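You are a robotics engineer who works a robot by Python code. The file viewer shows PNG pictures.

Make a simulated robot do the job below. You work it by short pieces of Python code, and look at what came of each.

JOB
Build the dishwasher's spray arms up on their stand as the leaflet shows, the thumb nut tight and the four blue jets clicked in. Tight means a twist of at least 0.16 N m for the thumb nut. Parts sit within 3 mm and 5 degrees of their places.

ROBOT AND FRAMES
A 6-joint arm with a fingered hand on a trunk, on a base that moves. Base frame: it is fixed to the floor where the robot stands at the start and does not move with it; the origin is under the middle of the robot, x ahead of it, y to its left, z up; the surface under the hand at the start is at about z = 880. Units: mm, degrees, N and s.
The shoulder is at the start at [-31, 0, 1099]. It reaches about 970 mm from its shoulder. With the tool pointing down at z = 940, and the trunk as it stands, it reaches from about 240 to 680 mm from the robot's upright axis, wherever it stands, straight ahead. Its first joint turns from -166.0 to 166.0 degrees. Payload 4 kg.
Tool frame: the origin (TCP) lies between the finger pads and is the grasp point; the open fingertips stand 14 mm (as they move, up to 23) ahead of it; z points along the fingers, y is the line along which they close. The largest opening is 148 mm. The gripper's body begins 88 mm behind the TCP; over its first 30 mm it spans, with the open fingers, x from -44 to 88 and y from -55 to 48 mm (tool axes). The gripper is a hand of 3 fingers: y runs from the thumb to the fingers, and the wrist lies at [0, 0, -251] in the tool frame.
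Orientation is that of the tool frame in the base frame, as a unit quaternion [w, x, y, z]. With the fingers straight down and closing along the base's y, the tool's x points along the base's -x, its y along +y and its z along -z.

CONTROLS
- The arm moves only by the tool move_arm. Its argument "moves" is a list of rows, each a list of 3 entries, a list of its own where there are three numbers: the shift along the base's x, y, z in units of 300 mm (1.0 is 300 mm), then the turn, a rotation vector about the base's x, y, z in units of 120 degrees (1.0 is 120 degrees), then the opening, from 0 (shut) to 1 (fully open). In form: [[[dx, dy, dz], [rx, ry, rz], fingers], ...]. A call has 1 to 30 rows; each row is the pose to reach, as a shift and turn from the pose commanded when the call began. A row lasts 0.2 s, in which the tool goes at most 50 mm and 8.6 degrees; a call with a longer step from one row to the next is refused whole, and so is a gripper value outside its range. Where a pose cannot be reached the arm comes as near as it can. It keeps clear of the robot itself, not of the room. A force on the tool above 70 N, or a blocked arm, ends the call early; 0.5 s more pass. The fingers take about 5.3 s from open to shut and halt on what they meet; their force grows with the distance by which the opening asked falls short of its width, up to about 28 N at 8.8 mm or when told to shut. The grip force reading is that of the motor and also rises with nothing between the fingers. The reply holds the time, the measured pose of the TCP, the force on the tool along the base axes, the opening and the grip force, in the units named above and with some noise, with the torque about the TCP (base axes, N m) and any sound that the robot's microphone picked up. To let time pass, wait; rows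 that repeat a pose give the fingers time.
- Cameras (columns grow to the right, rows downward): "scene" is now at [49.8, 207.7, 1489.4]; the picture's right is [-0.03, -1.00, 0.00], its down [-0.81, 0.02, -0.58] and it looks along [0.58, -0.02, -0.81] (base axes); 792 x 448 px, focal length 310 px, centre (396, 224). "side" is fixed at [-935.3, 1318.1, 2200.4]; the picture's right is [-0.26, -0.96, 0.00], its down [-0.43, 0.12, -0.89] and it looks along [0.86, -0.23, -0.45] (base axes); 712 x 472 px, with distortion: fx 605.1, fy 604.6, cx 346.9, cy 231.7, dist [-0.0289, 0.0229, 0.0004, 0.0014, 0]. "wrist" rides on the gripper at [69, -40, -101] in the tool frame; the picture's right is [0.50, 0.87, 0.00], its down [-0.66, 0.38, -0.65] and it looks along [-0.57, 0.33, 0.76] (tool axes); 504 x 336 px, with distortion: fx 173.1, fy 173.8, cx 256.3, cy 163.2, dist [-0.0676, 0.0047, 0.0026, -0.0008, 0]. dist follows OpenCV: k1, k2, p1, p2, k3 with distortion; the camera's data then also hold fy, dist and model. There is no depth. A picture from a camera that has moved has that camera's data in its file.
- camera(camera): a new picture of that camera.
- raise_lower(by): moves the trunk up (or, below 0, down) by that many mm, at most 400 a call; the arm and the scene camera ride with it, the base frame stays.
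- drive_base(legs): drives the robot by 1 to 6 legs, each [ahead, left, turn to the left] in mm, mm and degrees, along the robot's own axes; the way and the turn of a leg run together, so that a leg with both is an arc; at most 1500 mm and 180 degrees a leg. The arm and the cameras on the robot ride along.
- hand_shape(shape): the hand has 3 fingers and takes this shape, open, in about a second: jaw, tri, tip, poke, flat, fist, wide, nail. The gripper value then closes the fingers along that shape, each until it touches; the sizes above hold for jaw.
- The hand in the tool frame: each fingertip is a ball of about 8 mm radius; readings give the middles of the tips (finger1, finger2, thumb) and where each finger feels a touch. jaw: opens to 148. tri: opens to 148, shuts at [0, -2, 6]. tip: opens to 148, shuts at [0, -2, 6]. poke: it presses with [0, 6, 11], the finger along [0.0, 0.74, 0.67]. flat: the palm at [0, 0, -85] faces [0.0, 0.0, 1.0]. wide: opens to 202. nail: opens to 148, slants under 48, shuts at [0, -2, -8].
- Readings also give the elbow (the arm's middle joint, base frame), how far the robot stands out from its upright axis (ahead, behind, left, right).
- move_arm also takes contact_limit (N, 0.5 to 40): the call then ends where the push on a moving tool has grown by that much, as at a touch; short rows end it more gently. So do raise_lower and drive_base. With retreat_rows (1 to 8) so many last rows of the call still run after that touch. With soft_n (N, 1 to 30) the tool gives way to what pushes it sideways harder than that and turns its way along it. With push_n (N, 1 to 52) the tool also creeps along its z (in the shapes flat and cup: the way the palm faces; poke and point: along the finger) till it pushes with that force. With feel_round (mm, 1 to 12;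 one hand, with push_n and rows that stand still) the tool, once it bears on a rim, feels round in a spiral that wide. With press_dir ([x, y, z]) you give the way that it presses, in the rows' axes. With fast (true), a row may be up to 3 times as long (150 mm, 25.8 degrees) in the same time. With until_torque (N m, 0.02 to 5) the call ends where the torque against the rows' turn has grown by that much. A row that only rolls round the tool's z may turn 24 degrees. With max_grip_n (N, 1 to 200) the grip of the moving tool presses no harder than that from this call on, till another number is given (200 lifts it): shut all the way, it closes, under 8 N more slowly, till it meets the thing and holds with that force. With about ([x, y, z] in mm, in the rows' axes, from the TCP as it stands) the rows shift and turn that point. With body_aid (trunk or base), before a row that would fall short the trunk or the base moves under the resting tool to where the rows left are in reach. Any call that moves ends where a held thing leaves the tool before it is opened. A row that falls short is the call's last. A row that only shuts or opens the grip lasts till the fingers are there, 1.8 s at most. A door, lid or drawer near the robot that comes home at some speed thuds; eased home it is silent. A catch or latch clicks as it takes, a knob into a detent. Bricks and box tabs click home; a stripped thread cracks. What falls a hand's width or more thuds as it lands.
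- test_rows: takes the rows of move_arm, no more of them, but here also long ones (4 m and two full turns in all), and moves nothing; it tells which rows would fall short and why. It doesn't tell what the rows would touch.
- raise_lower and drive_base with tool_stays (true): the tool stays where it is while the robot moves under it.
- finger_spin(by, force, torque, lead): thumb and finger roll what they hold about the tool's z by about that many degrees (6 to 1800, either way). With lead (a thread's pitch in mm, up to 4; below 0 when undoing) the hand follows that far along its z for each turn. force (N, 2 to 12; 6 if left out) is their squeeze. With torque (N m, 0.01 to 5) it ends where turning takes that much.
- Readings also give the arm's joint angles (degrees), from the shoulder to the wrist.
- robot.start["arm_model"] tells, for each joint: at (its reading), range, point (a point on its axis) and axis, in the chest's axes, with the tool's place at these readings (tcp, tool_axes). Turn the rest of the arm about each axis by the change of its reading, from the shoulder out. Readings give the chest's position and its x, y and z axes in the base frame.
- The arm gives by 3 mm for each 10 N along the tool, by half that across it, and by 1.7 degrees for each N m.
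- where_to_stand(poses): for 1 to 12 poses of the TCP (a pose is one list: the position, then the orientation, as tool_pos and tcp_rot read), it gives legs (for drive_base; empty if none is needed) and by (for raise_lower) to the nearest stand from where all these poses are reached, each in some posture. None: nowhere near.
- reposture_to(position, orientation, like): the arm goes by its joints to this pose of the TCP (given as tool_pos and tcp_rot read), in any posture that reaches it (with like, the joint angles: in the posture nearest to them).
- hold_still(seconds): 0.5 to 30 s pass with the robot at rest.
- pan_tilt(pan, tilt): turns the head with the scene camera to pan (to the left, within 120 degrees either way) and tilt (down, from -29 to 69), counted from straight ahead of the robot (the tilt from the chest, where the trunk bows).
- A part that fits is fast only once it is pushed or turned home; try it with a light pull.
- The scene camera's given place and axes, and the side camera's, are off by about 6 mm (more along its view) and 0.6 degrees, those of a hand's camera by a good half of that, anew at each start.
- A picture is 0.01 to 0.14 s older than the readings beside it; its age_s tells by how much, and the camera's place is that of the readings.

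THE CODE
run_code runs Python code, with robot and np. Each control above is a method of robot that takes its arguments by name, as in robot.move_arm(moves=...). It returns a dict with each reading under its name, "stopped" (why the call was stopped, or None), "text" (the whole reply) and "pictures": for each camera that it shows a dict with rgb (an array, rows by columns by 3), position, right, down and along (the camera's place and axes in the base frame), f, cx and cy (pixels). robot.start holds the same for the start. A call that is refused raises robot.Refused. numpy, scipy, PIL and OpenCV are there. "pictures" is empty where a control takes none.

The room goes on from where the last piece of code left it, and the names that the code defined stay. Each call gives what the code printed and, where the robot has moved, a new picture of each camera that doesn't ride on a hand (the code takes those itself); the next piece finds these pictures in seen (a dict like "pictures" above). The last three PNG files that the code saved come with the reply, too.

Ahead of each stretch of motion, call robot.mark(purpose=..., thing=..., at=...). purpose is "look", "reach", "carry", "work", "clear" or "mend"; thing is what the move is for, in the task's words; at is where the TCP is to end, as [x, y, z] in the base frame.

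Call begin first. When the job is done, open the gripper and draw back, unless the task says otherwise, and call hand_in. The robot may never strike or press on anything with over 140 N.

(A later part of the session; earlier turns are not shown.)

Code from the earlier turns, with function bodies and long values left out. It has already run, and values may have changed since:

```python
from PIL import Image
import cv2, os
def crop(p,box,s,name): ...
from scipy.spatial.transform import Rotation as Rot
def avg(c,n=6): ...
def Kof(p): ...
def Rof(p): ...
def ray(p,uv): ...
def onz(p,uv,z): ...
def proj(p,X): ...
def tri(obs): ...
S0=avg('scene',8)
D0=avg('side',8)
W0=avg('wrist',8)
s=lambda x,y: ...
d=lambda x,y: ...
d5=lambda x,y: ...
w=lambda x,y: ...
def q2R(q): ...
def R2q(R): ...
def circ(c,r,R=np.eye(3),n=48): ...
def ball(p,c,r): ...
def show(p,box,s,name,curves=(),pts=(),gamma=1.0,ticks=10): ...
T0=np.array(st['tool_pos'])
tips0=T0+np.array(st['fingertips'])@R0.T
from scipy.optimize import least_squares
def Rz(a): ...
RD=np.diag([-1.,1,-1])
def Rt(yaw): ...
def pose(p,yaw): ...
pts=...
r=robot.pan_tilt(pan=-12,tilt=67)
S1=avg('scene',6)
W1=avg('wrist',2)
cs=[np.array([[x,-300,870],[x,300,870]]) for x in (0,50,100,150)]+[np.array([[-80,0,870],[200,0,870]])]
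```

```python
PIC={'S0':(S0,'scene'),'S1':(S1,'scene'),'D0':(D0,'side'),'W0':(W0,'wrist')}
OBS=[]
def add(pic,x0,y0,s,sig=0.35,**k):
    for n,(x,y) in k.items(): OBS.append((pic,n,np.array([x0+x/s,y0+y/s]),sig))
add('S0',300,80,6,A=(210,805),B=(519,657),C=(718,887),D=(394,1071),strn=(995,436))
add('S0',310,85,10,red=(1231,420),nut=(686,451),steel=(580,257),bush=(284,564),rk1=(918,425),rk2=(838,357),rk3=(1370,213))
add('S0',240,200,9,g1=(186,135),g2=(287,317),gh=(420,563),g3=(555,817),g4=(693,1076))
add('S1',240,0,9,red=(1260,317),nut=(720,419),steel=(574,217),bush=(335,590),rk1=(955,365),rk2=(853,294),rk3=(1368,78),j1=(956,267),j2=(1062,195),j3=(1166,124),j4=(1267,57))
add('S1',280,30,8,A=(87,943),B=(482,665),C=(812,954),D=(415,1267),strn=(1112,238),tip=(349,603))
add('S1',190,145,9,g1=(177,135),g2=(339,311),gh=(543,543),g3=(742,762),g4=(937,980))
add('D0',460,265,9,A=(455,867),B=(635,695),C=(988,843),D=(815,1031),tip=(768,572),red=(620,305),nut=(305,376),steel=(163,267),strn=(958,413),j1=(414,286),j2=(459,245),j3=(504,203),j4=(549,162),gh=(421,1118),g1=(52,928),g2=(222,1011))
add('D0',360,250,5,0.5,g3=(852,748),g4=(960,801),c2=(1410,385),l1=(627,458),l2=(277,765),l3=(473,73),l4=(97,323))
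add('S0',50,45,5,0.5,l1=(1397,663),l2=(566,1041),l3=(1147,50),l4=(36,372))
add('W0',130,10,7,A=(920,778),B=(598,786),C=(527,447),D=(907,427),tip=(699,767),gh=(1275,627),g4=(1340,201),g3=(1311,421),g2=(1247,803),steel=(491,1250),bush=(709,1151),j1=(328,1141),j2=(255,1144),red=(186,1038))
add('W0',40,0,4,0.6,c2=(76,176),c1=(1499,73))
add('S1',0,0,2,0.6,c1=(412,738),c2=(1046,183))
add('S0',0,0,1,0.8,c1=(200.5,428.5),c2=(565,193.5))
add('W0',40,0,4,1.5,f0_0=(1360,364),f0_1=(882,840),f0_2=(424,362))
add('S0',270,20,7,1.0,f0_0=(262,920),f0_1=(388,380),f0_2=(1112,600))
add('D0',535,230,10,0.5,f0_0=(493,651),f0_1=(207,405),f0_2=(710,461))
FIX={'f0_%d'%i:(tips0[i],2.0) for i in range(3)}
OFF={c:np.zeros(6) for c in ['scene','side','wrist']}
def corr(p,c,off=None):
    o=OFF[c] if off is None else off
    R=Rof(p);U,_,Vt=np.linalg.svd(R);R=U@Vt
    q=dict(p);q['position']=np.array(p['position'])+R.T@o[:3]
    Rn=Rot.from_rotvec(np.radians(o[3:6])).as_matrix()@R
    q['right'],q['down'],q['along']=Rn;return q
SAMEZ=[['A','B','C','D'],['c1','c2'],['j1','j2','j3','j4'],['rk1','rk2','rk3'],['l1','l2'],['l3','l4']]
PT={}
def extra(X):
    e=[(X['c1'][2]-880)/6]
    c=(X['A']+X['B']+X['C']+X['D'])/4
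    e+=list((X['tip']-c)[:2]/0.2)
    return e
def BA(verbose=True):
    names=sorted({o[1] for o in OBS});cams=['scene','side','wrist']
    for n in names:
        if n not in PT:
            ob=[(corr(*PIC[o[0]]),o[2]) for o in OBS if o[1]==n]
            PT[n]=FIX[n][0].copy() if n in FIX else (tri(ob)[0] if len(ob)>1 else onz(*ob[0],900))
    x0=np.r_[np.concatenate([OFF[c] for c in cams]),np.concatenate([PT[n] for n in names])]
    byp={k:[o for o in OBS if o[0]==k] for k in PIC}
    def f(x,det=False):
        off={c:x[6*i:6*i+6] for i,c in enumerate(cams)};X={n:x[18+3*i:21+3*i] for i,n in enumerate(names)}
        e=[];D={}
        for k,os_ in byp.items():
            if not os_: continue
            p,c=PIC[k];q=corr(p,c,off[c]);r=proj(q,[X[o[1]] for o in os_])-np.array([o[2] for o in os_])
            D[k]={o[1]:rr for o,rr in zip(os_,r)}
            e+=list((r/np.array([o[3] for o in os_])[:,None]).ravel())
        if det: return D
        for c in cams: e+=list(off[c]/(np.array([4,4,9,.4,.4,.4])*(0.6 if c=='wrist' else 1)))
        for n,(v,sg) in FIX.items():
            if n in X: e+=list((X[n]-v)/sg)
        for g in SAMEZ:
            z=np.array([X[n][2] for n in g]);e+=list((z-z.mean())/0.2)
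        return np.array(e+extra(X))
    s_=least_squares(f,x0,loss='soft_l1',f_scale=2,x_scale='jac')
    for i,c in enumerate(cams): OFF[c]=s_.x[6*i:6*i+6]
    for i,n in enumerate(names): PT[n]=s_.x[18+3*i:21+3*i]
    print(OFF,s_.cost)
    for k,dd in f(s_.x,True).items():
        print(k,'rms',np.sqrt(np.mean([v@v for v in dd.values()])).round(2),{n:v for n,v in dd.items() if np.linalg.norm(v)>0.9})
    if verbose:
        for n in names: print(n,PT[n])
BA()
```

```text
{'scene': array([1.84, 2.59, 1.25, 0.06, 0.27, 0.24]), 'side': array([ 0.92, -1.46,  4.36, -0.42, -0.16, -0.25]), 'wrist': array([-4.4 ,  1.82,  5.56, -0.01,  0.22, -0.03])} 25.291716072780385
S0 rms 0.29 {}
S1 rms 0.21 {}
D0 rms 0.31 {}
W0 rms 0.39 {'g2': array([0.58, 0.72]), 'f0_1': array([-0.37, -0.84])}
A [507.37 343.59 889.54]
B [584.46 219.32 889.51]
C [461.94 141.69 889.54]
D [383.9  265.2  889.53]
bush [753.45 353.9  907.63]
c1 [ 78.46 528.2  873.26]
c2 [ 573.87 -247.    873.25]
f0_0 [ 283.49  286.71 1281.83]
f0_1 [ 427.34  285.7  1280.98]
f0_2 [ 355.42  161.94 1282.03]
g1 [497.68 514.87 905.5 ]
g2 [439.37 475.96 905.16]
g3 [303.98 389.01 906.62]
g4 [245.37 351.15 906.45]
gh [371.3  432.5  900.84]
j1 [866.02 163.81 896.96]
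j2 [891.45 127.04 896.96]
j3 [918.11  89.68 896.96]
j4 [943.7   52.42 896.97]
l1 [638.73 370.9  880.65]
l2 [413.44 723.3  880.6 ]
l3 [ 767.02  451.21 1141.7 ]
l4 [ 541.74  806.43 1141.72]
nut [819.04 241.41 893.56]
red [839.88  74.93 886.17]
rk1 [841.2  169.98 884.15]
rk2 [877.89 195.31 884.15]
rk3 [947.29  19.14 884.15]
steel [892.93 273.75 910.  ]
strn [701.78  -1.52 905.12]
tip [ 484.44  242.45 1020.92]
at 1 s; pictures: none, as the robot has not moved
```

```python
TH=32.5;U=np.array([np.cos(np.radians(TH)),np.sin(np.radians(TH)),0]);V=np.array([-U[1],U[0],0])
def uvz(u,v,z): return u*U+v*V+np.array([0,0,z])
tg={'str':(uvz(590,-379,912),2.5),'st0':(uvz(539,-57,935),2.5),'st1':(uvz(539,-57,1090),2.5),'bush':(uvz(825,-108,910),2.5),'steel':(uvz(900,-250,905),-57.5),'steelup':(uvz(880,-250,1000),-57.5),
'st2':(uvz(539,-57,1070),32.5),'j4':(uvz(823,-464,900),2.5),'gh':(uvz(546,165,900),32.5),'ghup':(uvz(546,150,1060),32.5),'so1':(uvz(539,95,1040),2.5),'so1u':(uvz(539,95,1080),2.5),'so4':(uvz(539,-207,1030),2.5)}
for (u,v,h) in [(243,-200,32.5),(243,-200,42.5),(243,-160,37.5)]:
    B=uvz(u,v,0);print('---',u,v,h,B)
    for k,(p,yaw) in tg.items():
        q=Rz(-h)@(p-B)
        t=robot.test_rows(moves=[[list((q-T0)/300),[0,0,(yaw-h)/120],0.4]])['text'].split('\n')[0]
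        print(k,q.round(0),t[:150])
```

```text
--- 243 -200 32.5 [312.4  -38.11   0.  ]
str [ 347. -179.  912.] every row is in reach
st0 [296. 143. 935.] every row is in reach
st1 [ 296.  143. 1090.] every row is in reach
bush [582.  92. 910.] every row is in reach
steel [657. -50. 905.] every row is in reach
steelup [ 637.  -50. 1000.] every row is in reach
st2 [ 296.  143. 1070.] every row is in reach
j4 [ 580. -264.  900.] every row is in reach
gh [303. 365. 900.] every row is in reach
ghup [ 303.  350. 1060.] every row is in reach
so1 [ 296.  295. 1040.] every row is in reach
so1u [ 296.  295. 1080.] every row is in reach
so4 [ 296.   -7. 1030.] every row is in reach
--- 243 -200 42.5 [312.4  -38.11   0.  ]
str [ 311. -237.  912.] every row is in reach
st0 [316.  89. 935.] every row is in reach
st1 [ 316.   89. 1090.] every row is in reach
bush [589. -10. 910.] every row is in reach
steel [ 638. -163.  905.] every row is in reach
steelup [ 619. -160. 1000.] every row is in reach
st2 [ 316.   89. 1070.] every row is in reach
j4 [ 525. -361.  900.] every row is in reach
gh [362. 307. 900.] every row is in reach
ghup [ 359.  292. 1060.] every row is in reach
so1 [ 343.  239. 1040.] every row is in reach
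so1u [ 343.  239. 1080.] every row is in reach
so4 [ 290.  -58. 1030.] every row is in reach
--- 243 -160 37.5 [290.91  -4.38   0.  ]
str [ 327. -248.  912.] every row is in reach
st0 [304.  77. 935.] every row is in reach
st1 [ 304.   77. 1090.] every row is in reach
bush [584.   1. 910.] every row is in reach
steel [ 647. -147.  905.] every row is in reach
steelup [ 627. -145. 1000.] every row is in reach
st2 [ 304.   77. 1070.] every row is in reach
j4 [ 551. -353.  900.] every row is in reach
gh [330. 297. 900.] every row is in reach
ghup [ 329.  282. 1060.] every row is in reach
so1 [ 317.  228. 1040.] every row is in reach
so1u [ 317.  228. 1080.] every row is in reach
so4 [ 291.  -73. 1030.] every row is in reach
at 1 s; pictures: scene, side
```

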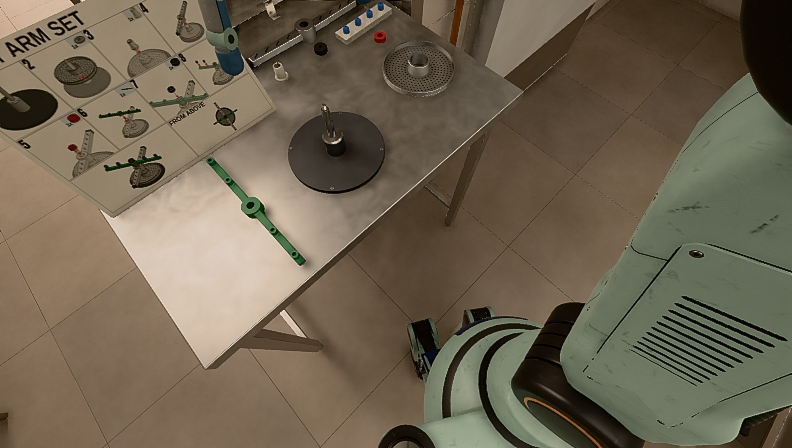

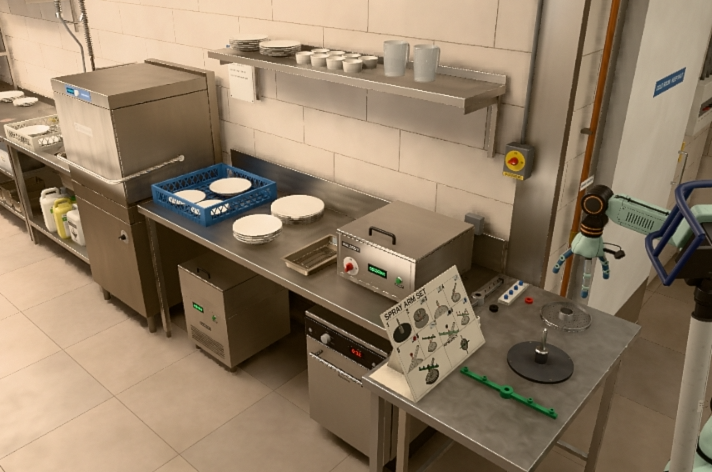

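```python
h=34.;B=uvz(241,-200,0);dd=B-np.array([2.8,-0.9,0]);th=np.radians(h-0.1)
leg=Rz(-h/2)@dd/(np.sin(th/2)/(th/2))
robot.mark(purpose='reach',thing='strainer',at=[float(x) for x in B+Rz(h)@T0])
r=robot.drive_base(legs=[[float(leg[0]),float(leg[1]),h-0.1]]);print(B,r['text']);last=r
S2=avg('scene',6);W2=avg('wrist',6);D2=avg('side',6)
Tn=np.array(r['tool_pos']);Rn=q2R(r['tcp_rot']);print((W2['position']-Tn)@Rn)
show(S2,(0,0,792,448),2,'a.png',pts=[])
show(W2,(0,0,504,336),3,'b.png')
```

```text
[310.72 -39.19   0.  ] time: 3.6
tool_pos: [467.2, 364.3, 1288.6]
tcp_rot: [0.001, -0.293, 0.956, 0.0]
ft_force: [0.8, 0.1, 0.0]
torque: [0.0, 0.02, 0.07]
finger_gap: 147.9
finger_force: 0.0
shape: jaw
fingertips: [[71.3, 40.2, 5.7], [-70.7, 40.6, 6.6], [-0.1, -82.8, 5.8]]
joint angles: [-38.0, 5.4, 0.0, 69.8, -5.5, 97.7, -53.1]
elbow: [355.4, 46.2, 1456.9]
trunk travel left (down, up): [-251.0, 66.0]
robot x, y, heading: [312.0, -37.0, 34.3]
stands out: [438.0, 292.0, 344.0, 260.0]
chest position: [262.0, -72.3, 1104.3]
chest axes: [[0.8178, 0.5546, -0.1537], [-0.5613, 0.8276, 0.0], [0.1273, 0.0863, 0.9881]]
head pan, tilt: [-12.1, 66.9]
[  69.31  -41.05 -102.21]
at 4 s; pictures: scene, side, a.png, b.png
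```

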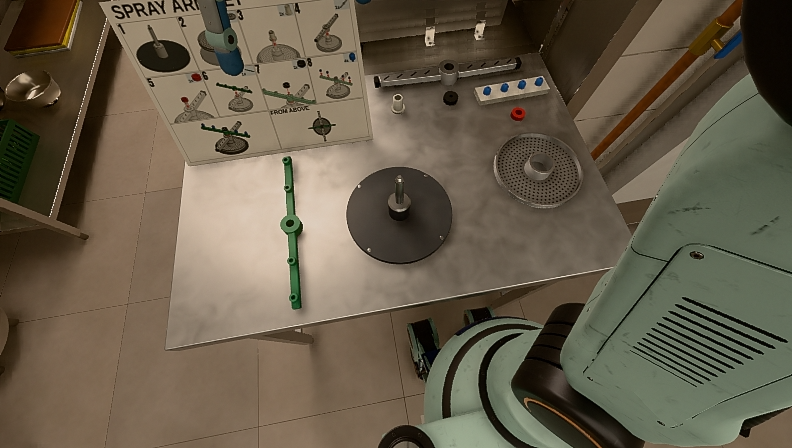

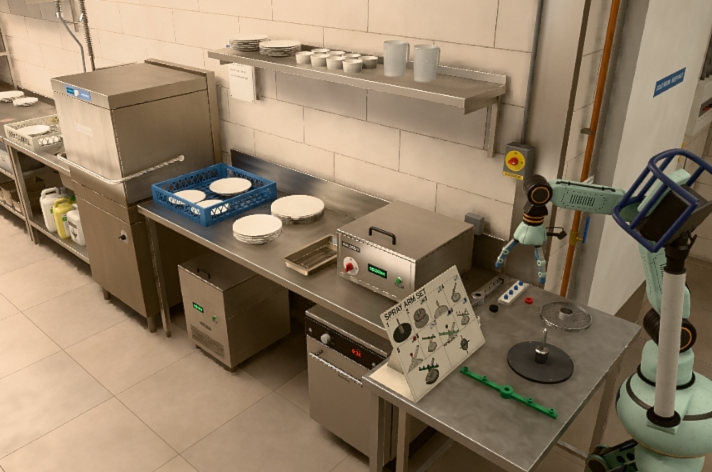

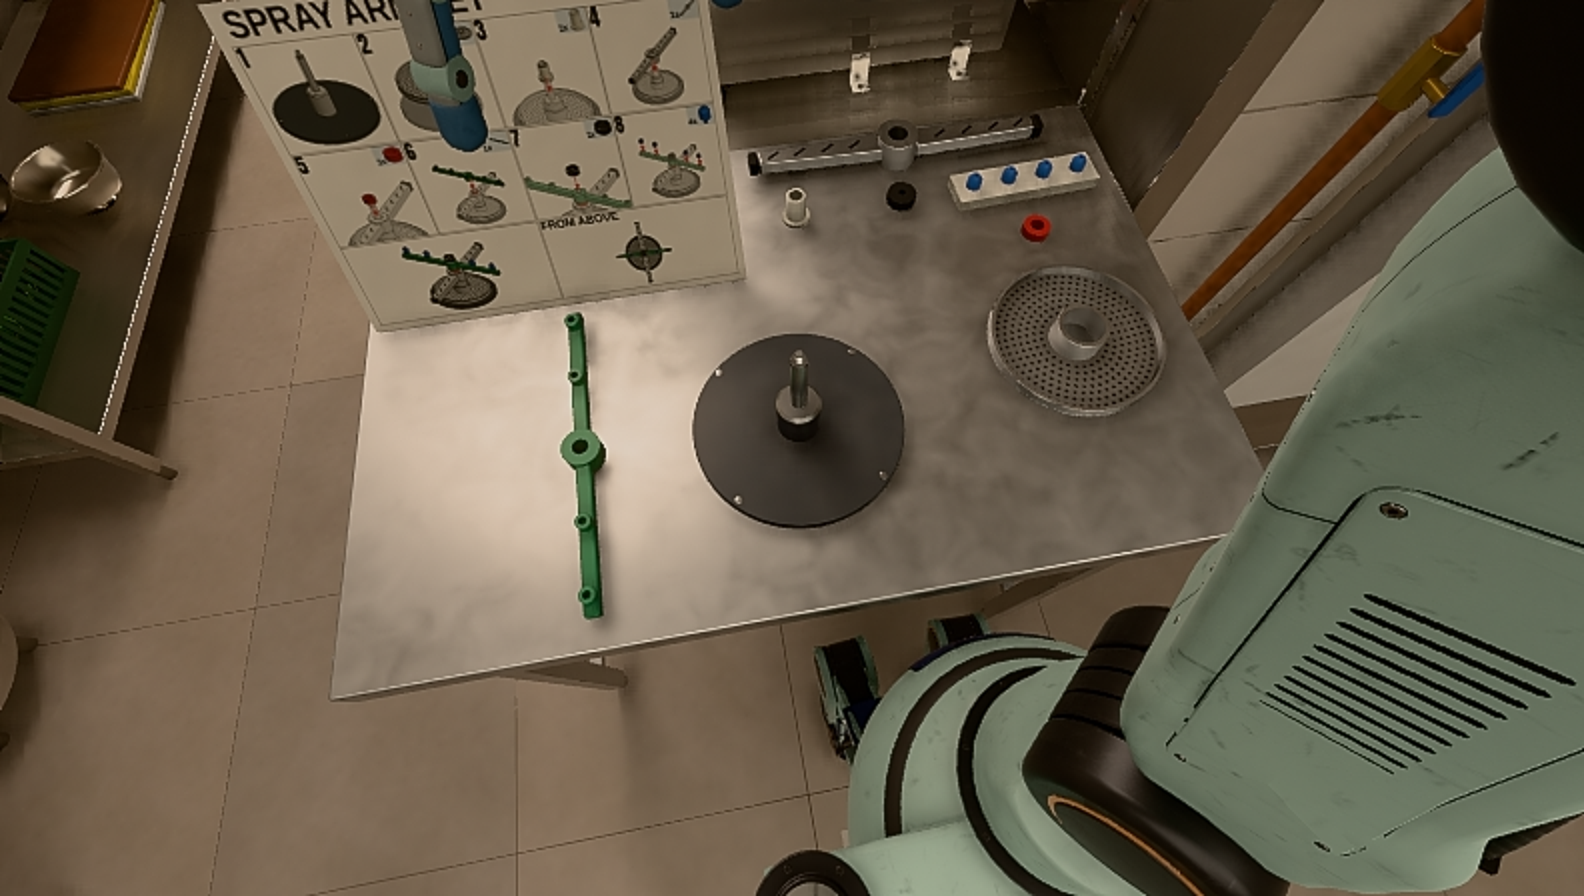

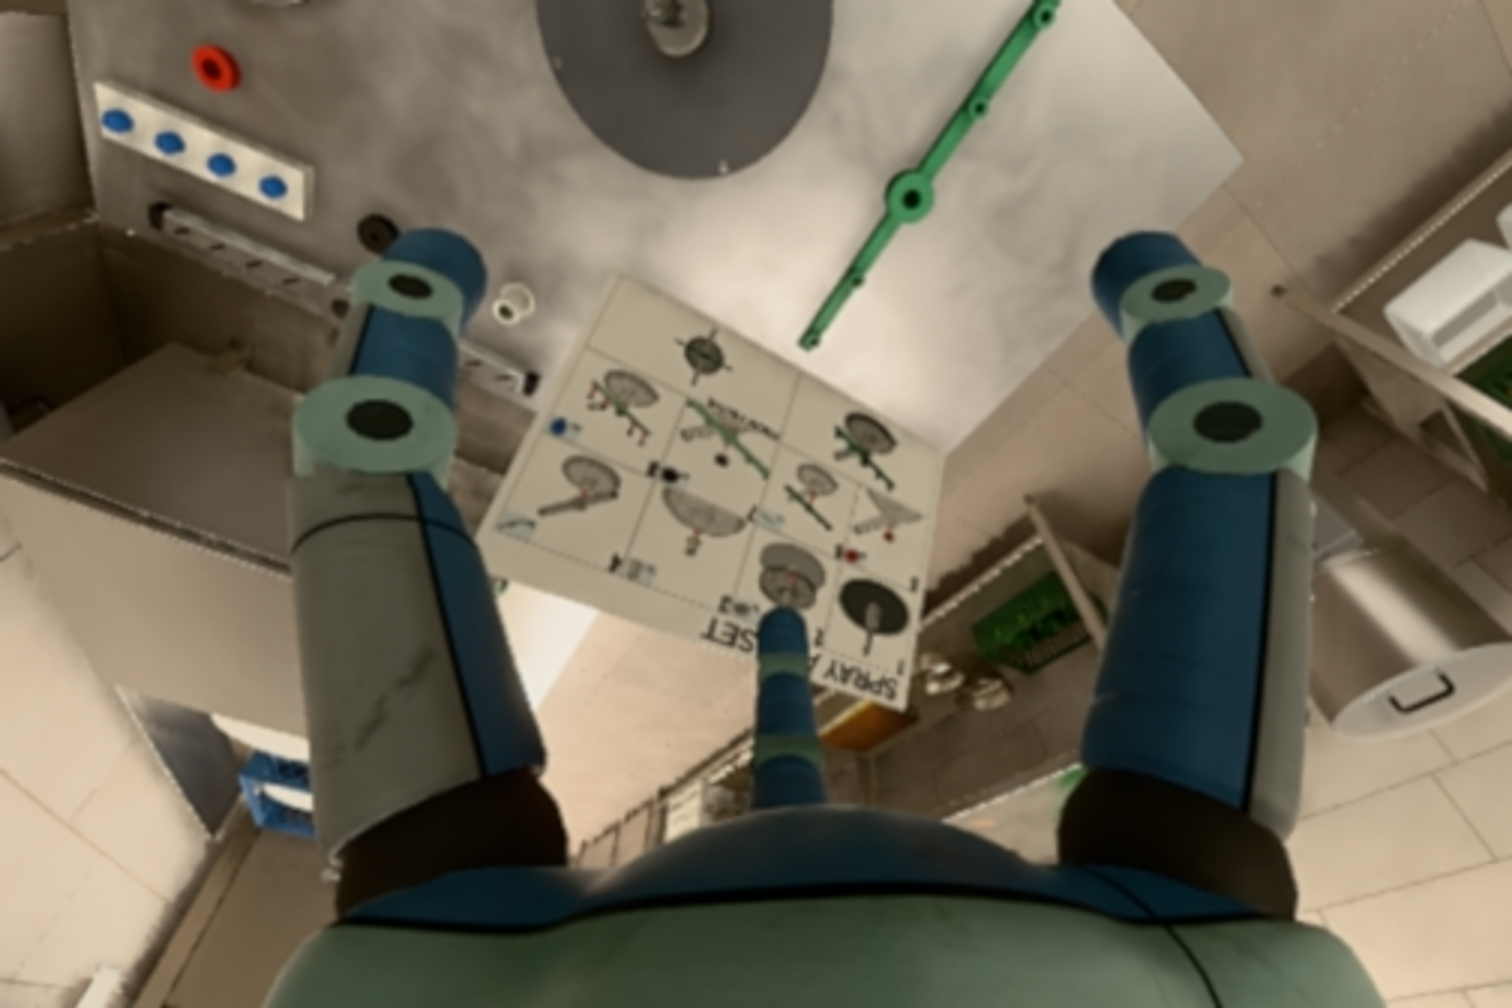

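```python
show(S2,(360,45,560,135),8,'a.png')
show(S2,(340,120,595,275),6,'b.png')
show(S2,(260,145,430,315),8,'c.png')
```

```text
at 4 s; pictures: a.png, b.png, c.png
```

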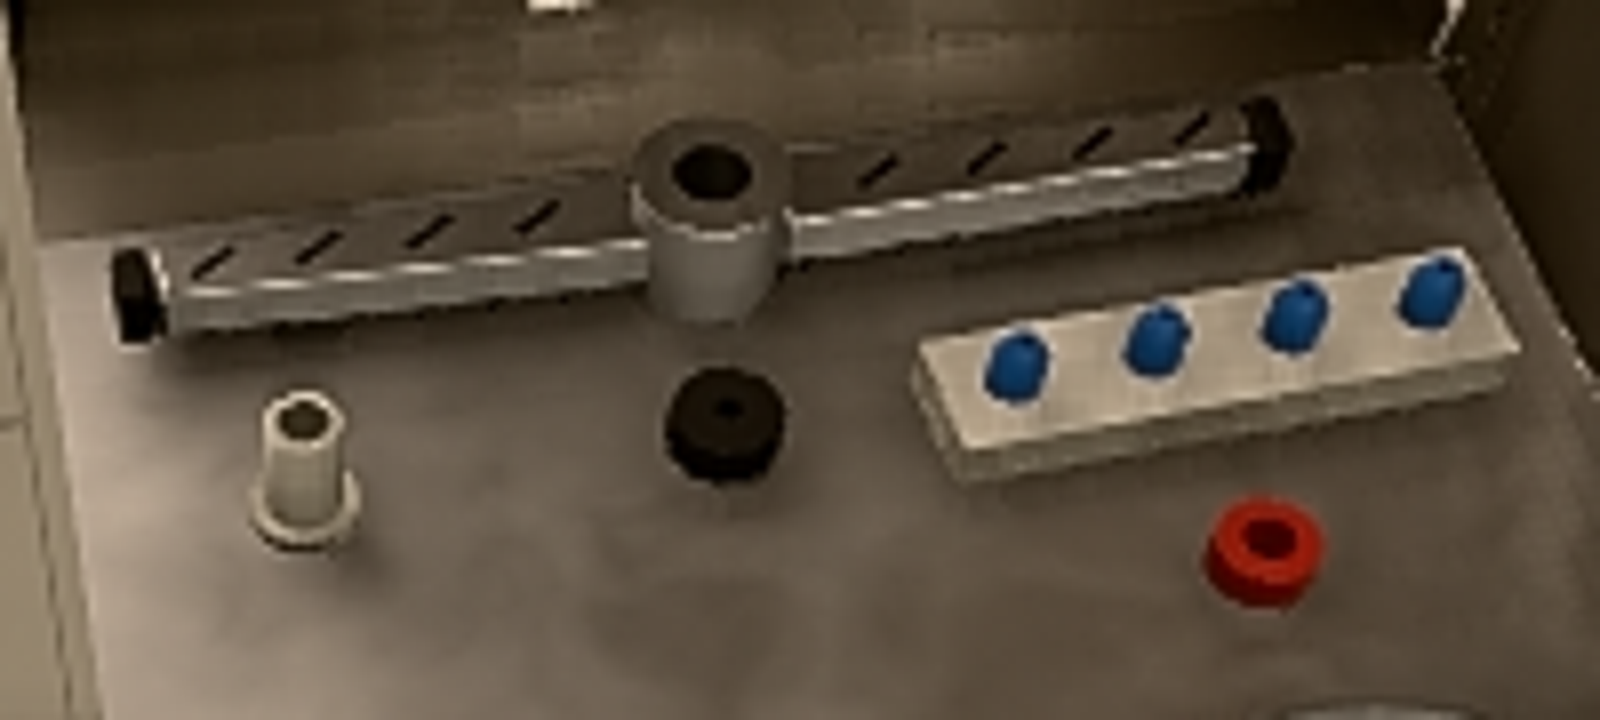

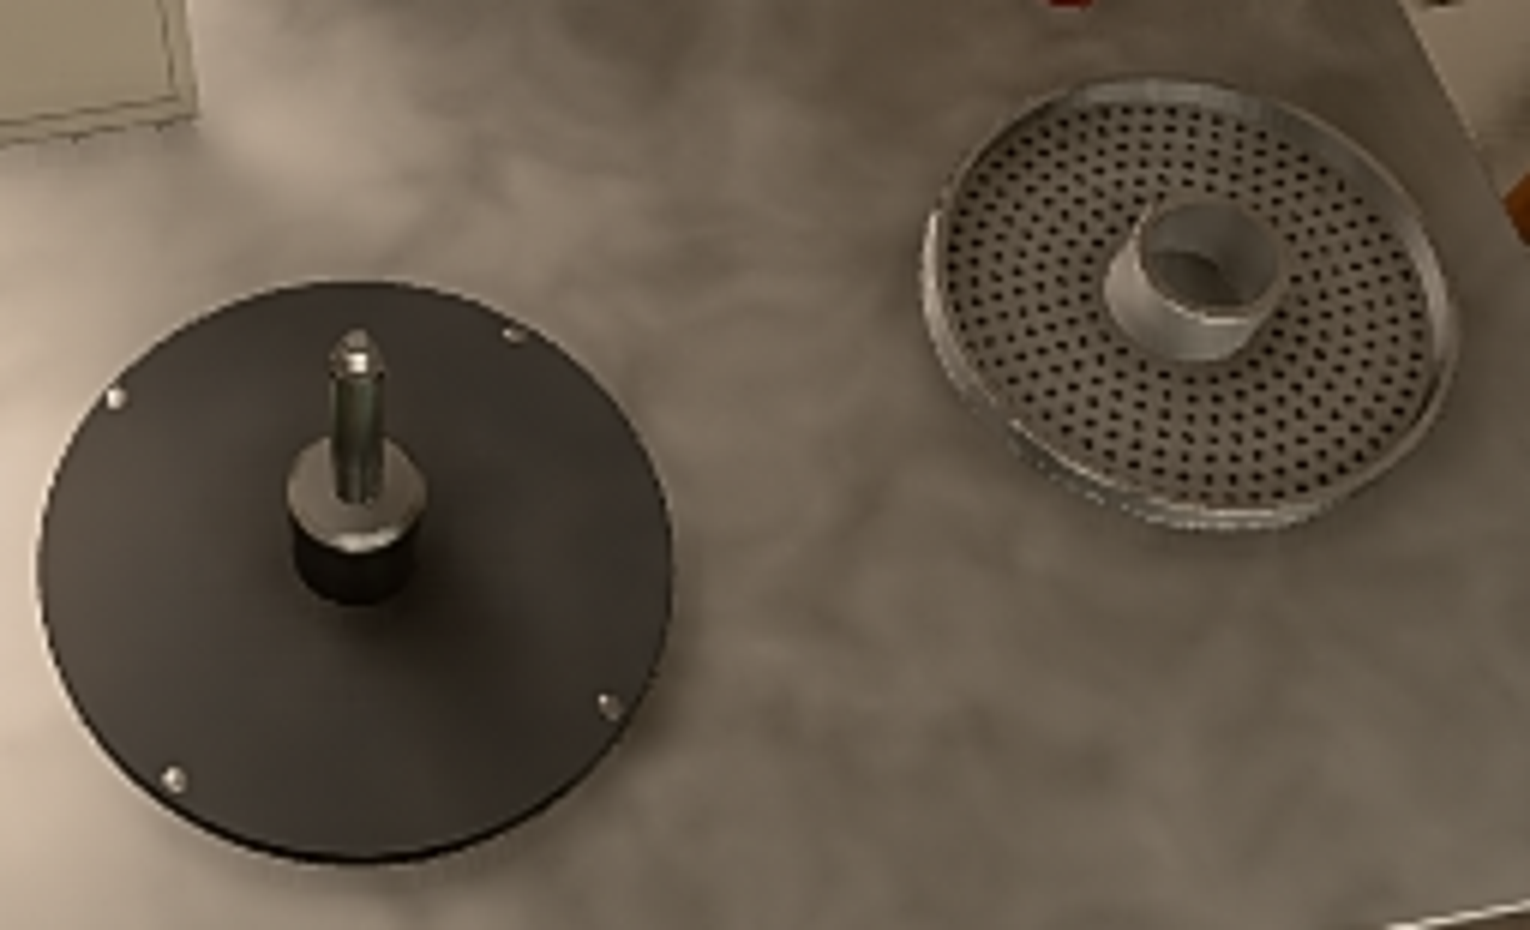

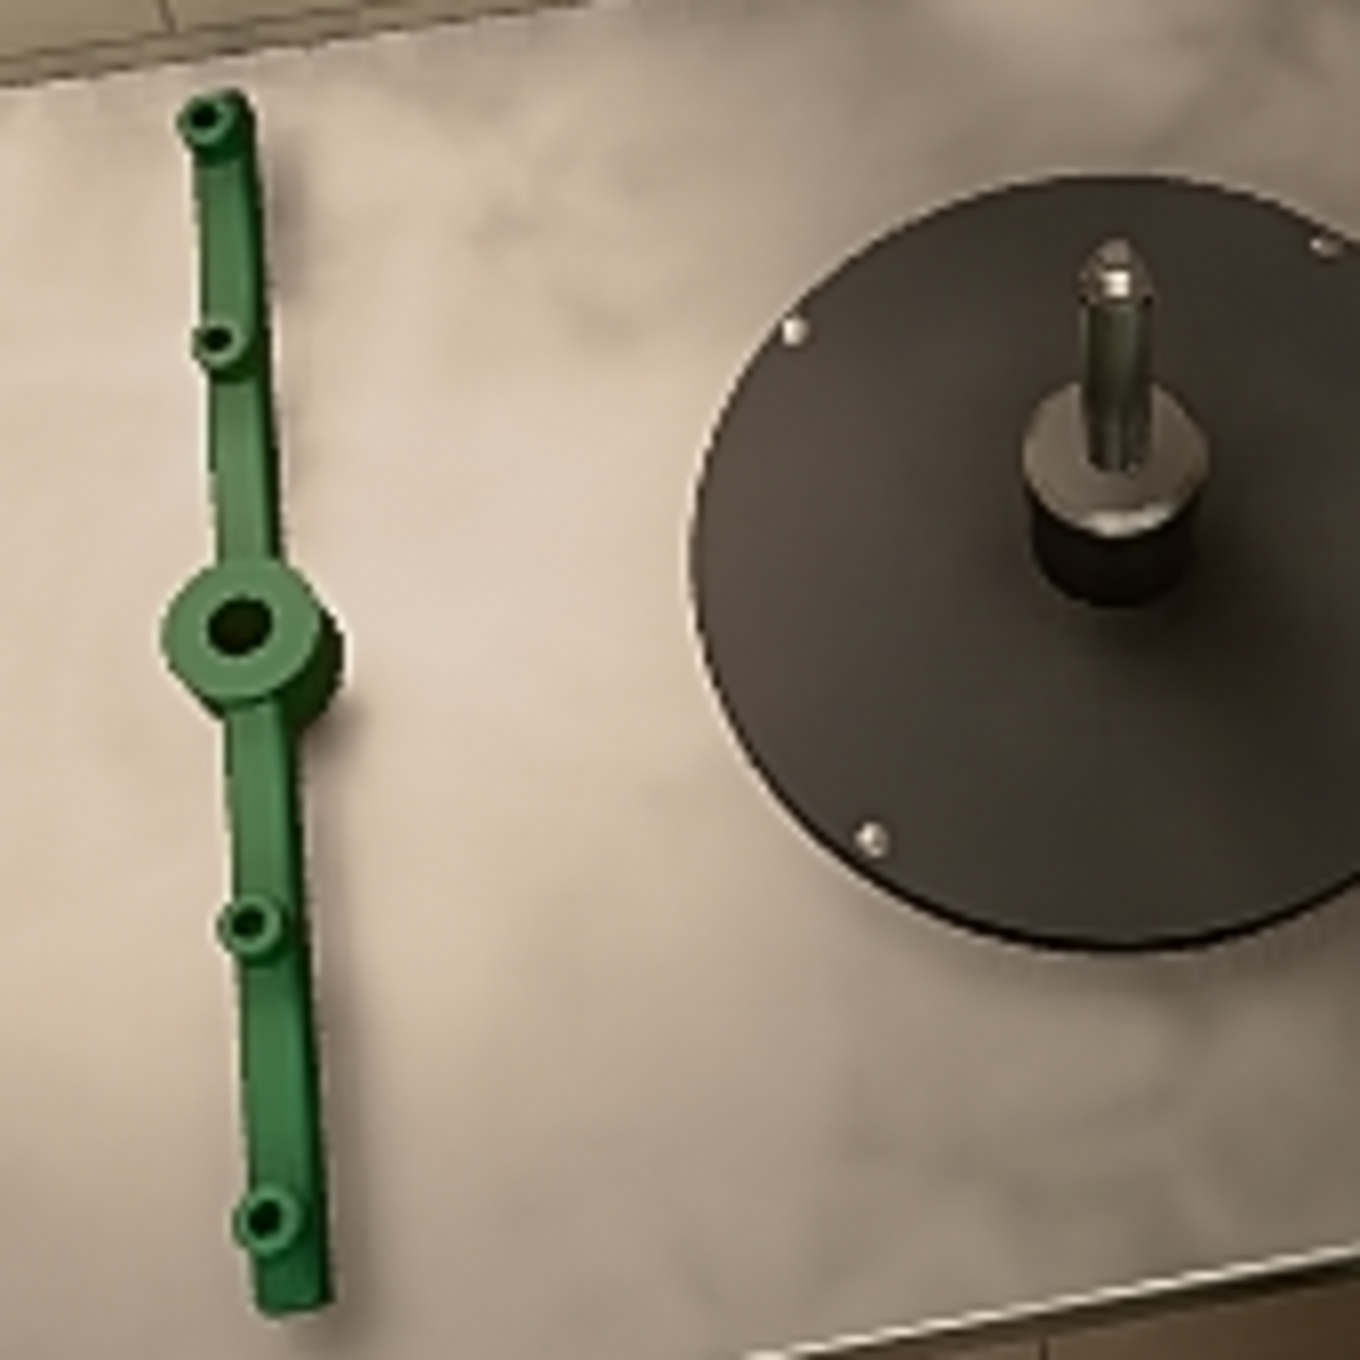

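```python
show(W2,(20,0,200,145),8,'a.png')
show(W2,(170,0,365,130),8,'b.png')
# rectified leaflet
def rect(p,c,W=1500,H=1070):
    q=corr(p,c);L=[PT[k] for k in ['l4','l3','l1','l2']]
    a,b=np.meshgrid(np.linspace(0,1,W),np.linspace(0,1,H))
    X=L[0]+a[...,None]*(L[1]-L[0])+b[...,None]*(L[3]-L[0])
    Xc=(X-q['position'])@Rof(q).T
    mx=(Xc[...,0]/Xc[...,2]*q['f']+q['cx']-.5).astype('f');my=(Xc[...,1]/Xc[...,2]*q['f']+q['cy']-.5).astype('f')
    return cv2.remap(p['rgb'],mx,my,cv2.INTER_CUBIC)
Image.fromarray(np.clip(rect(S1,'scene')*1.6,0,255).astype(np.uint8)).save('c.png')
```

```text
at 4 s; pictures: a.png, b.png, c.png
```

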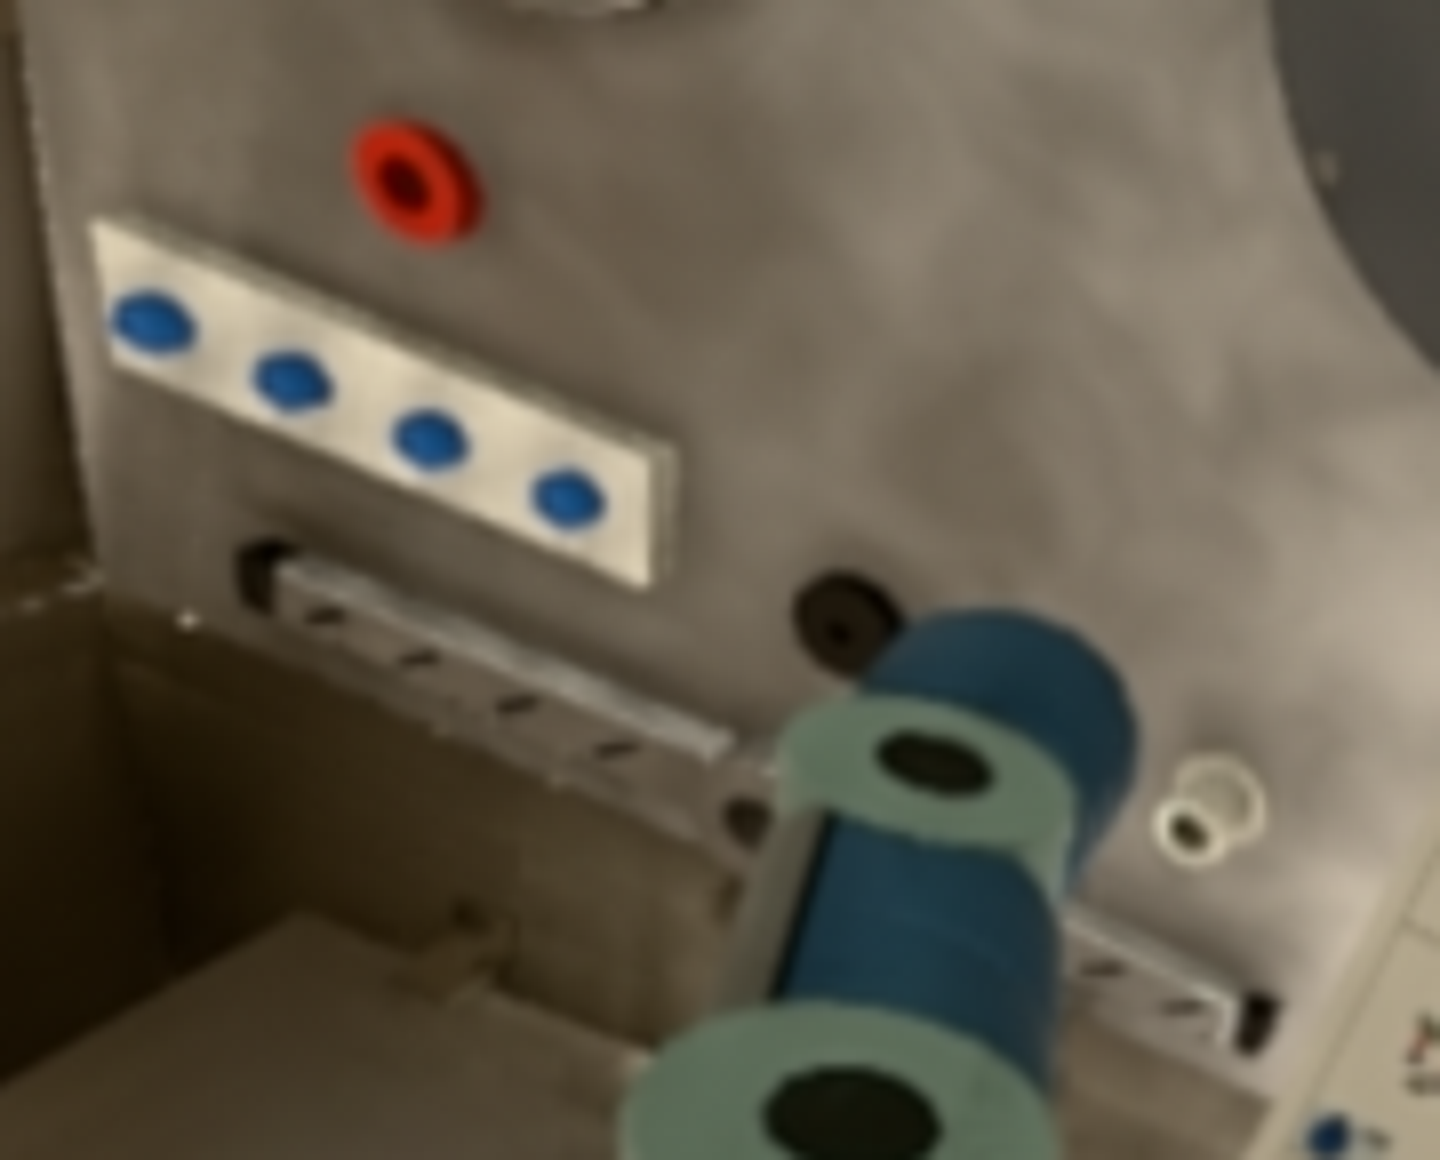

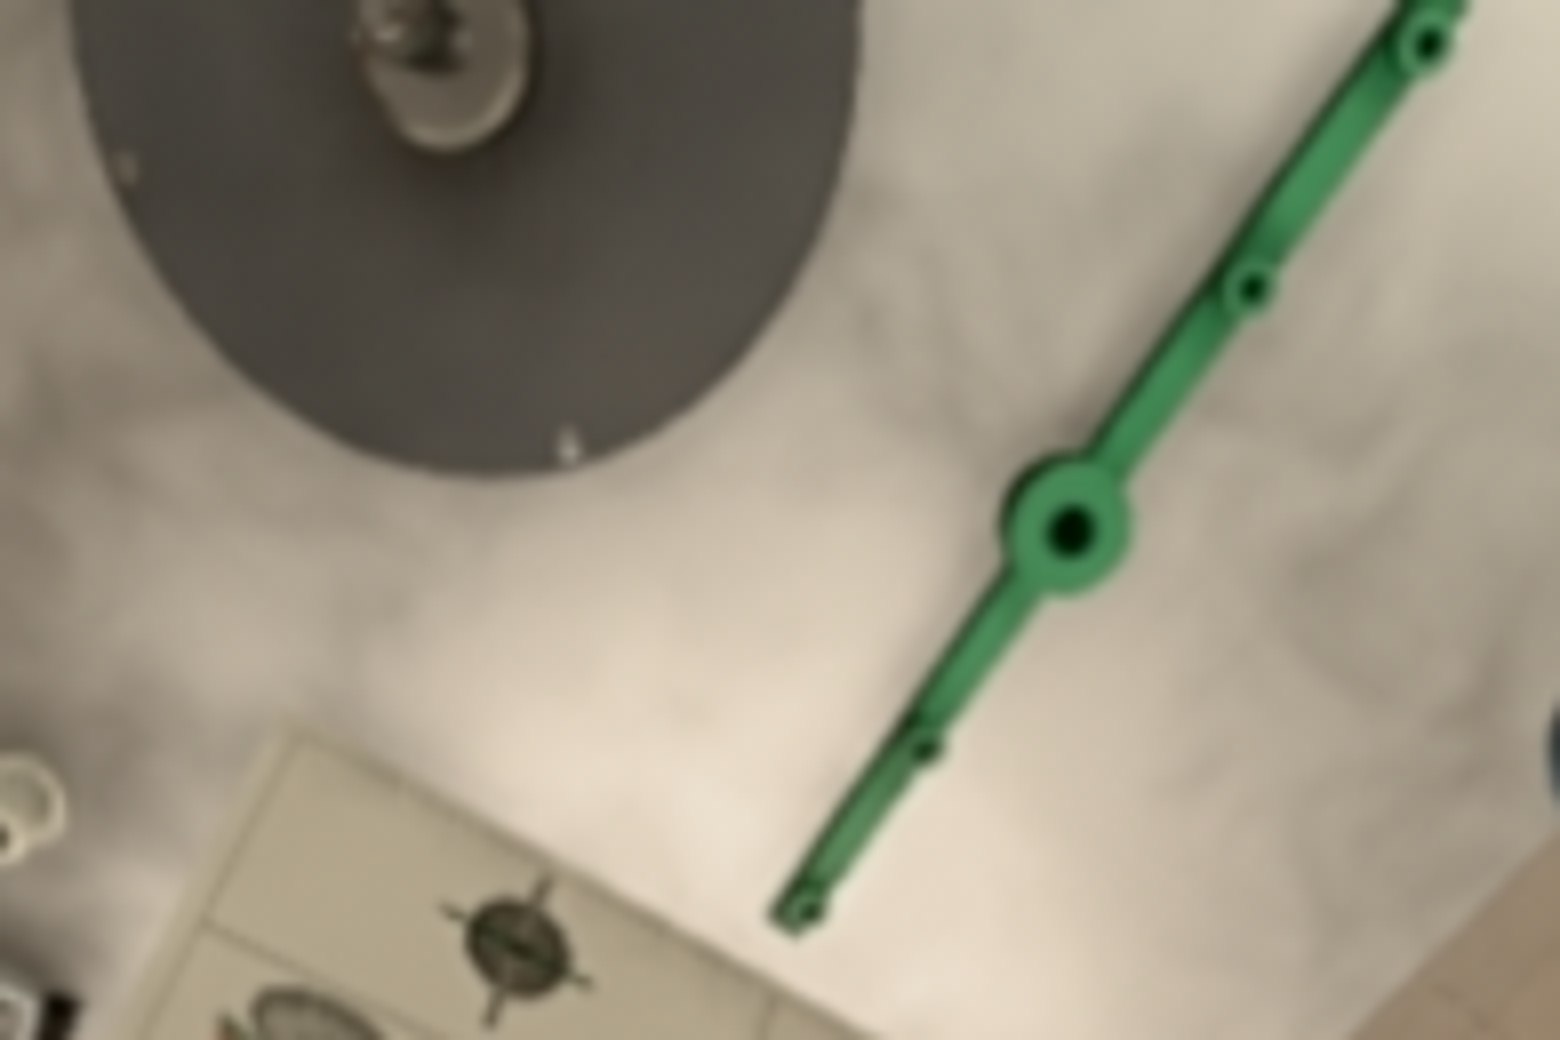

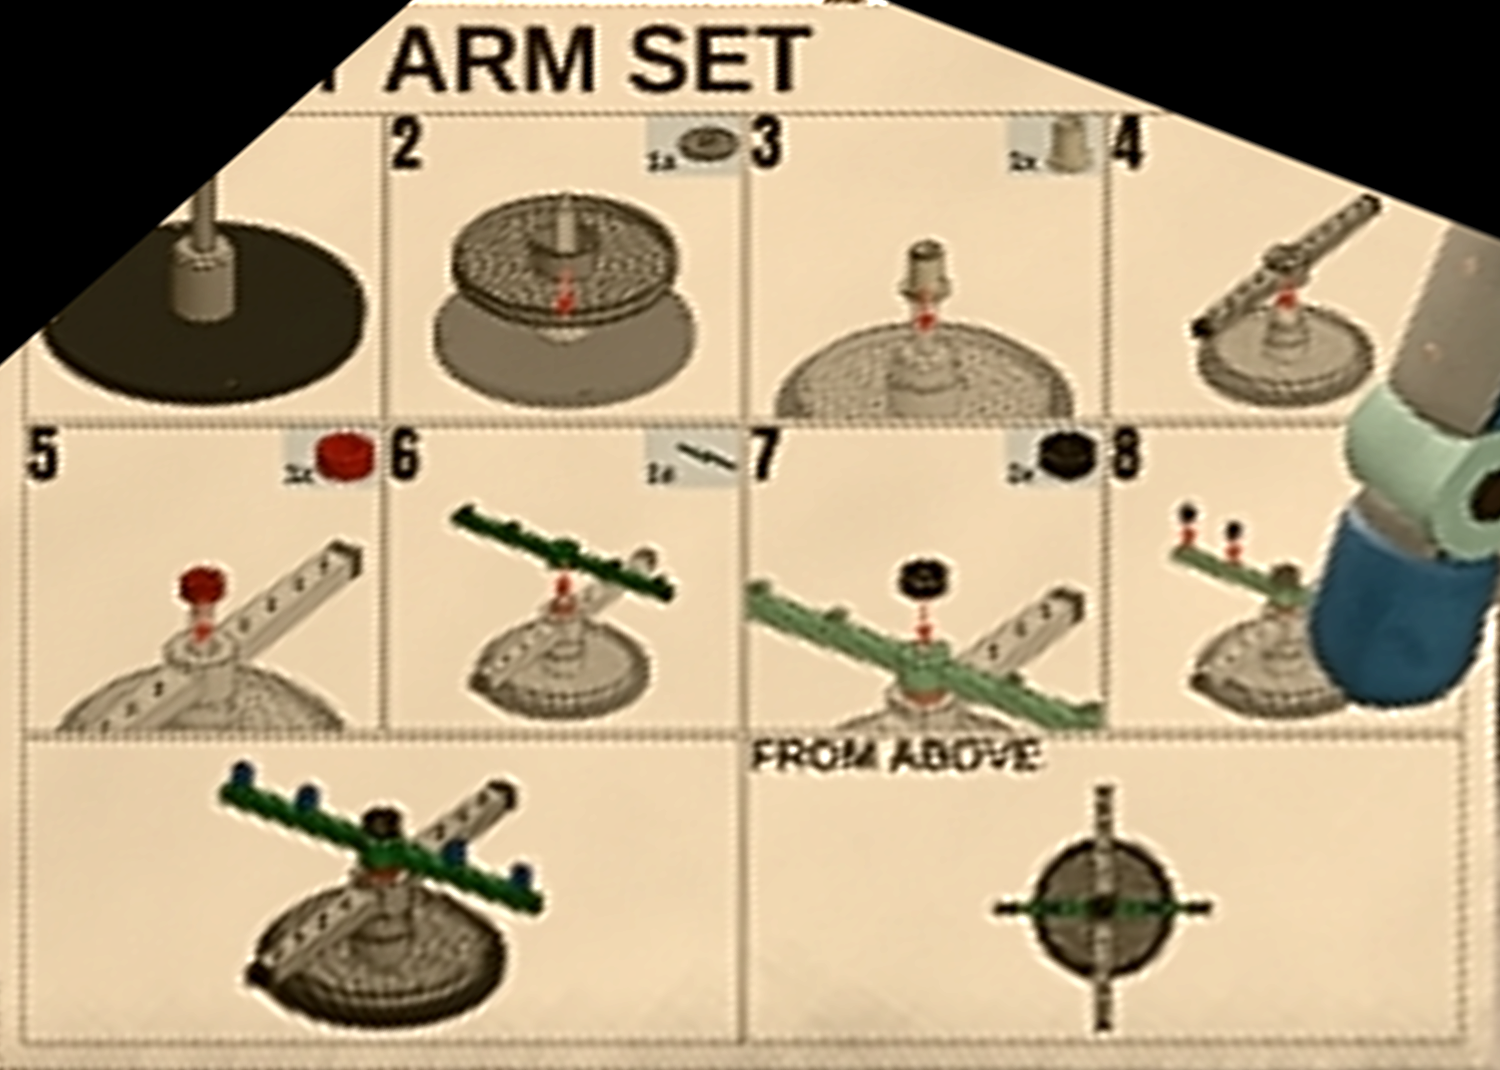

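```python
PIC.update(S2=(S2,'scene'),W2=(W2,'wrist'))
add('S2',360,45,8,red=(1270,538),nut=(729,409),steel=(713,171),bush=(303,419),rk1=(968,451),rk2=(918,347),rk3=(1522,350),j1=(1017,366),j2=(1158,341),j3=(1296,316),j4=(1432,292),s1=(213,264),s2=(320,248),s5=(880,172),s6=(987,158),s7=(1092,144),s8=(1194,128))
add('S2',340,120,6,A=(116,397),B=(514,333),C=(610,706),D=(174,779),strn=(1211,257),tip=(356,342),l1=(197,119))
add('S2',260,145,8,g1=(205,117),g2=(217,339),gh=(241,625),g3=(249,924),g4=(265,1219))
add('W2',20,0,8,red=(405,184),nut=(841,630),bush=(1188,832),rk1=(648,457),rk2=(648,590),rk3=(91,217),j1=(569,499),j2=(430,440),j3=(292,381),j4=(153,322),s8=(324,618),s7=(420,661),s6=(518,706),s5=(617,751),s2=(1103,969),s1=(1187,1007))
add('W2',170,0,8,A=(568,447),B=(126,167),gh=(1071,531),g4=(1429,43),g3=(1253,288),g2=(926,748),g1=(809,908))
add('W2',0,0,3,0.6,c1=(1245,159),l3=(474,541),l4=(906,712),l2=(944,456))
add('S2',0,0,2,0.6,c1=(331,698),l2=(377,332))
add('S1',240,0,9,s1=(148,501),s2=(242,446),s5=(724,161),s6=(813,108),s7=(899,56))
SAMEZ.append(['s1','s2','s5','s6','s7','s8'])
BA()
```

```text
{'scene': array([ 3.43,  2.49,  0.71, -0.03,  0.35,  0.23]), 'side': array([ 1.5 ,  0.78,  9.76, -0.53, -0.24, -0.3 ]), 'wrist': array([-5.22,  2.03,  4.49,  0.08,  0.15, -0.09])} 83.75737967809931
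S0 rms 0.41 {'l3': array([-0.4 ,  0.84])}
S1 rms 0.25 {}
D0 rms 0.37 {'l3': array([0.9 , 0.69])}
W0 rms 0.51 {'f0_1': array([-0.47, -1.07])}
S2 rms 0.28 {}
W2 rms 1.52 {'l3': array([-1.98,  7.2 ]), 'l4': array([-0.86, -0.55]), 'l2': array([ 0.3 , -1.96])}
A [506.57 342.53 892.49]
B [584.16 219.08 892.47]
C [461.45 141.25 892.48]
D [383.45 264.5  892.48]
bush [747.44 351.87 915.22]
c1 [ 79.07 526.87 876.  ]
c2 [ 572.95 -245.8   875.99]
f0_0 [ 283.51  285.92 1282.63]
f0_1 [ 427.35  284.84 1281.91]
f0_2 [ 355.57  161.06 1282.69]
g1 [497.68 513.52 907.97]
g2 [438.74 474.83 908.32]
g3 [304.28 388.21 908.22]
g4 [245.62 350.25 908.22]
gh [371.65 431.57 902.72]
j1 [862.17 163.83 901.9 ]
j2 [888.1  126.88 901.89]
j3 [914.29  89.88 901.89]
j4 [939.88  52.94 901.9 ]
l1 [634.74 369.39 884.71]
l2 [412.46 722.14 884.67]
l3 [ 759.5   449.33 1145.14]
l4 [ 539.57  803.71 1145.16]
nut [816.56 240.44 897.91]
red [836.11  75.25 891.28]
rk1 [832.7  168.79 893.25]
rk2 [869.02 194.97 893.24]
rk3 [936.91  20.79 893.26]
s1 [806.58 406.2  904.7 ]
s2 [824.78 378.25 904.69]
s5 [922.1  226.54 904.68]
s6 [940.96 196.82 904.69]
s7 [959.62 167.5  904.69]
s8 [978.12 139.37 904.69]
steel [890.13 273.06 914.49]
strn [699.62  -1.6  908.82]
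tip [ 483.94  241.85 1023.5 ]
at 4 s; pictures: none, as the robot has not moved
```

```python
OBS[:]=[o for o in OBS if not(o[0]=='W2' and o[1] in('l3','l2'))]
BA(False)
def cyl(c,prof): return [circ([c[0],c[1],z],r) for r,z in prof]
ZT=877
def models():
    m=[]
    m+=cyl(PT['tip'],[(110,891),(21,891),(21,936),(19,939),(7,939),(7,1012),(4,1023.5)])
    m+=cyl(PT['strn'],[(22,909),(26,909),(26,880),(90,893),(90,ZT)])
    m+=cyl(PT['bush'],[(7.5,915),(10,915),(15,ZT+3),(15,ZT)])
    m+=cyl(PT['steel'],[(10.5,914.5),(22,914.5),(22,ZT)])
    m+=cyl(PT['red'],[(7.5,891),(15,891),(15,ZT)])
    m+=cyl(PT['nut'],[(4,898),(16,898),(16,ZT)])
    m+=cyl(PT['gh'],[(7.5,902.7),(19,902.7),(19,ZT)])
    for j in '1234': m+=cyl(PT['j'+j],[(8,893),(8,905),(4,912)])+cyl(PT['g'+j],[(3.5,908.2),(7,908.2)])
    return m
q=corr(S2,'scene')
show(q,(375,50,555,130),9,'a.png',models())
show(q,(270,125,595,275),5,'b.png',models())
show(corr(S0,'scene'),(320,95,510,270),8,'c.png',models())
```

```text
{'scene': array([ 3.47,  2.38,  0.91, -0.03,  0.37,  0.24]), 'side': array([ 1.4 ,  0.52,  9.16, -0.52, -0.23, -0.28]), 'wrist': array([-4.98,  1.95,  4.91,  0.08,  0.16, -0.08])} 51.83933645186218
S0 rms 0.36 {}
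S1 rms 0.25 {}
D0 rms 0.31 {}
W0 rms 0.49 {'f0_1': array([-0.59, -0.88])}
S2 rms 0.28 {}
W2 rms 0.32 {'l4': array([-0.92, -0.47])}
at 4 s; pictures: a.png, b.png, c.png
```

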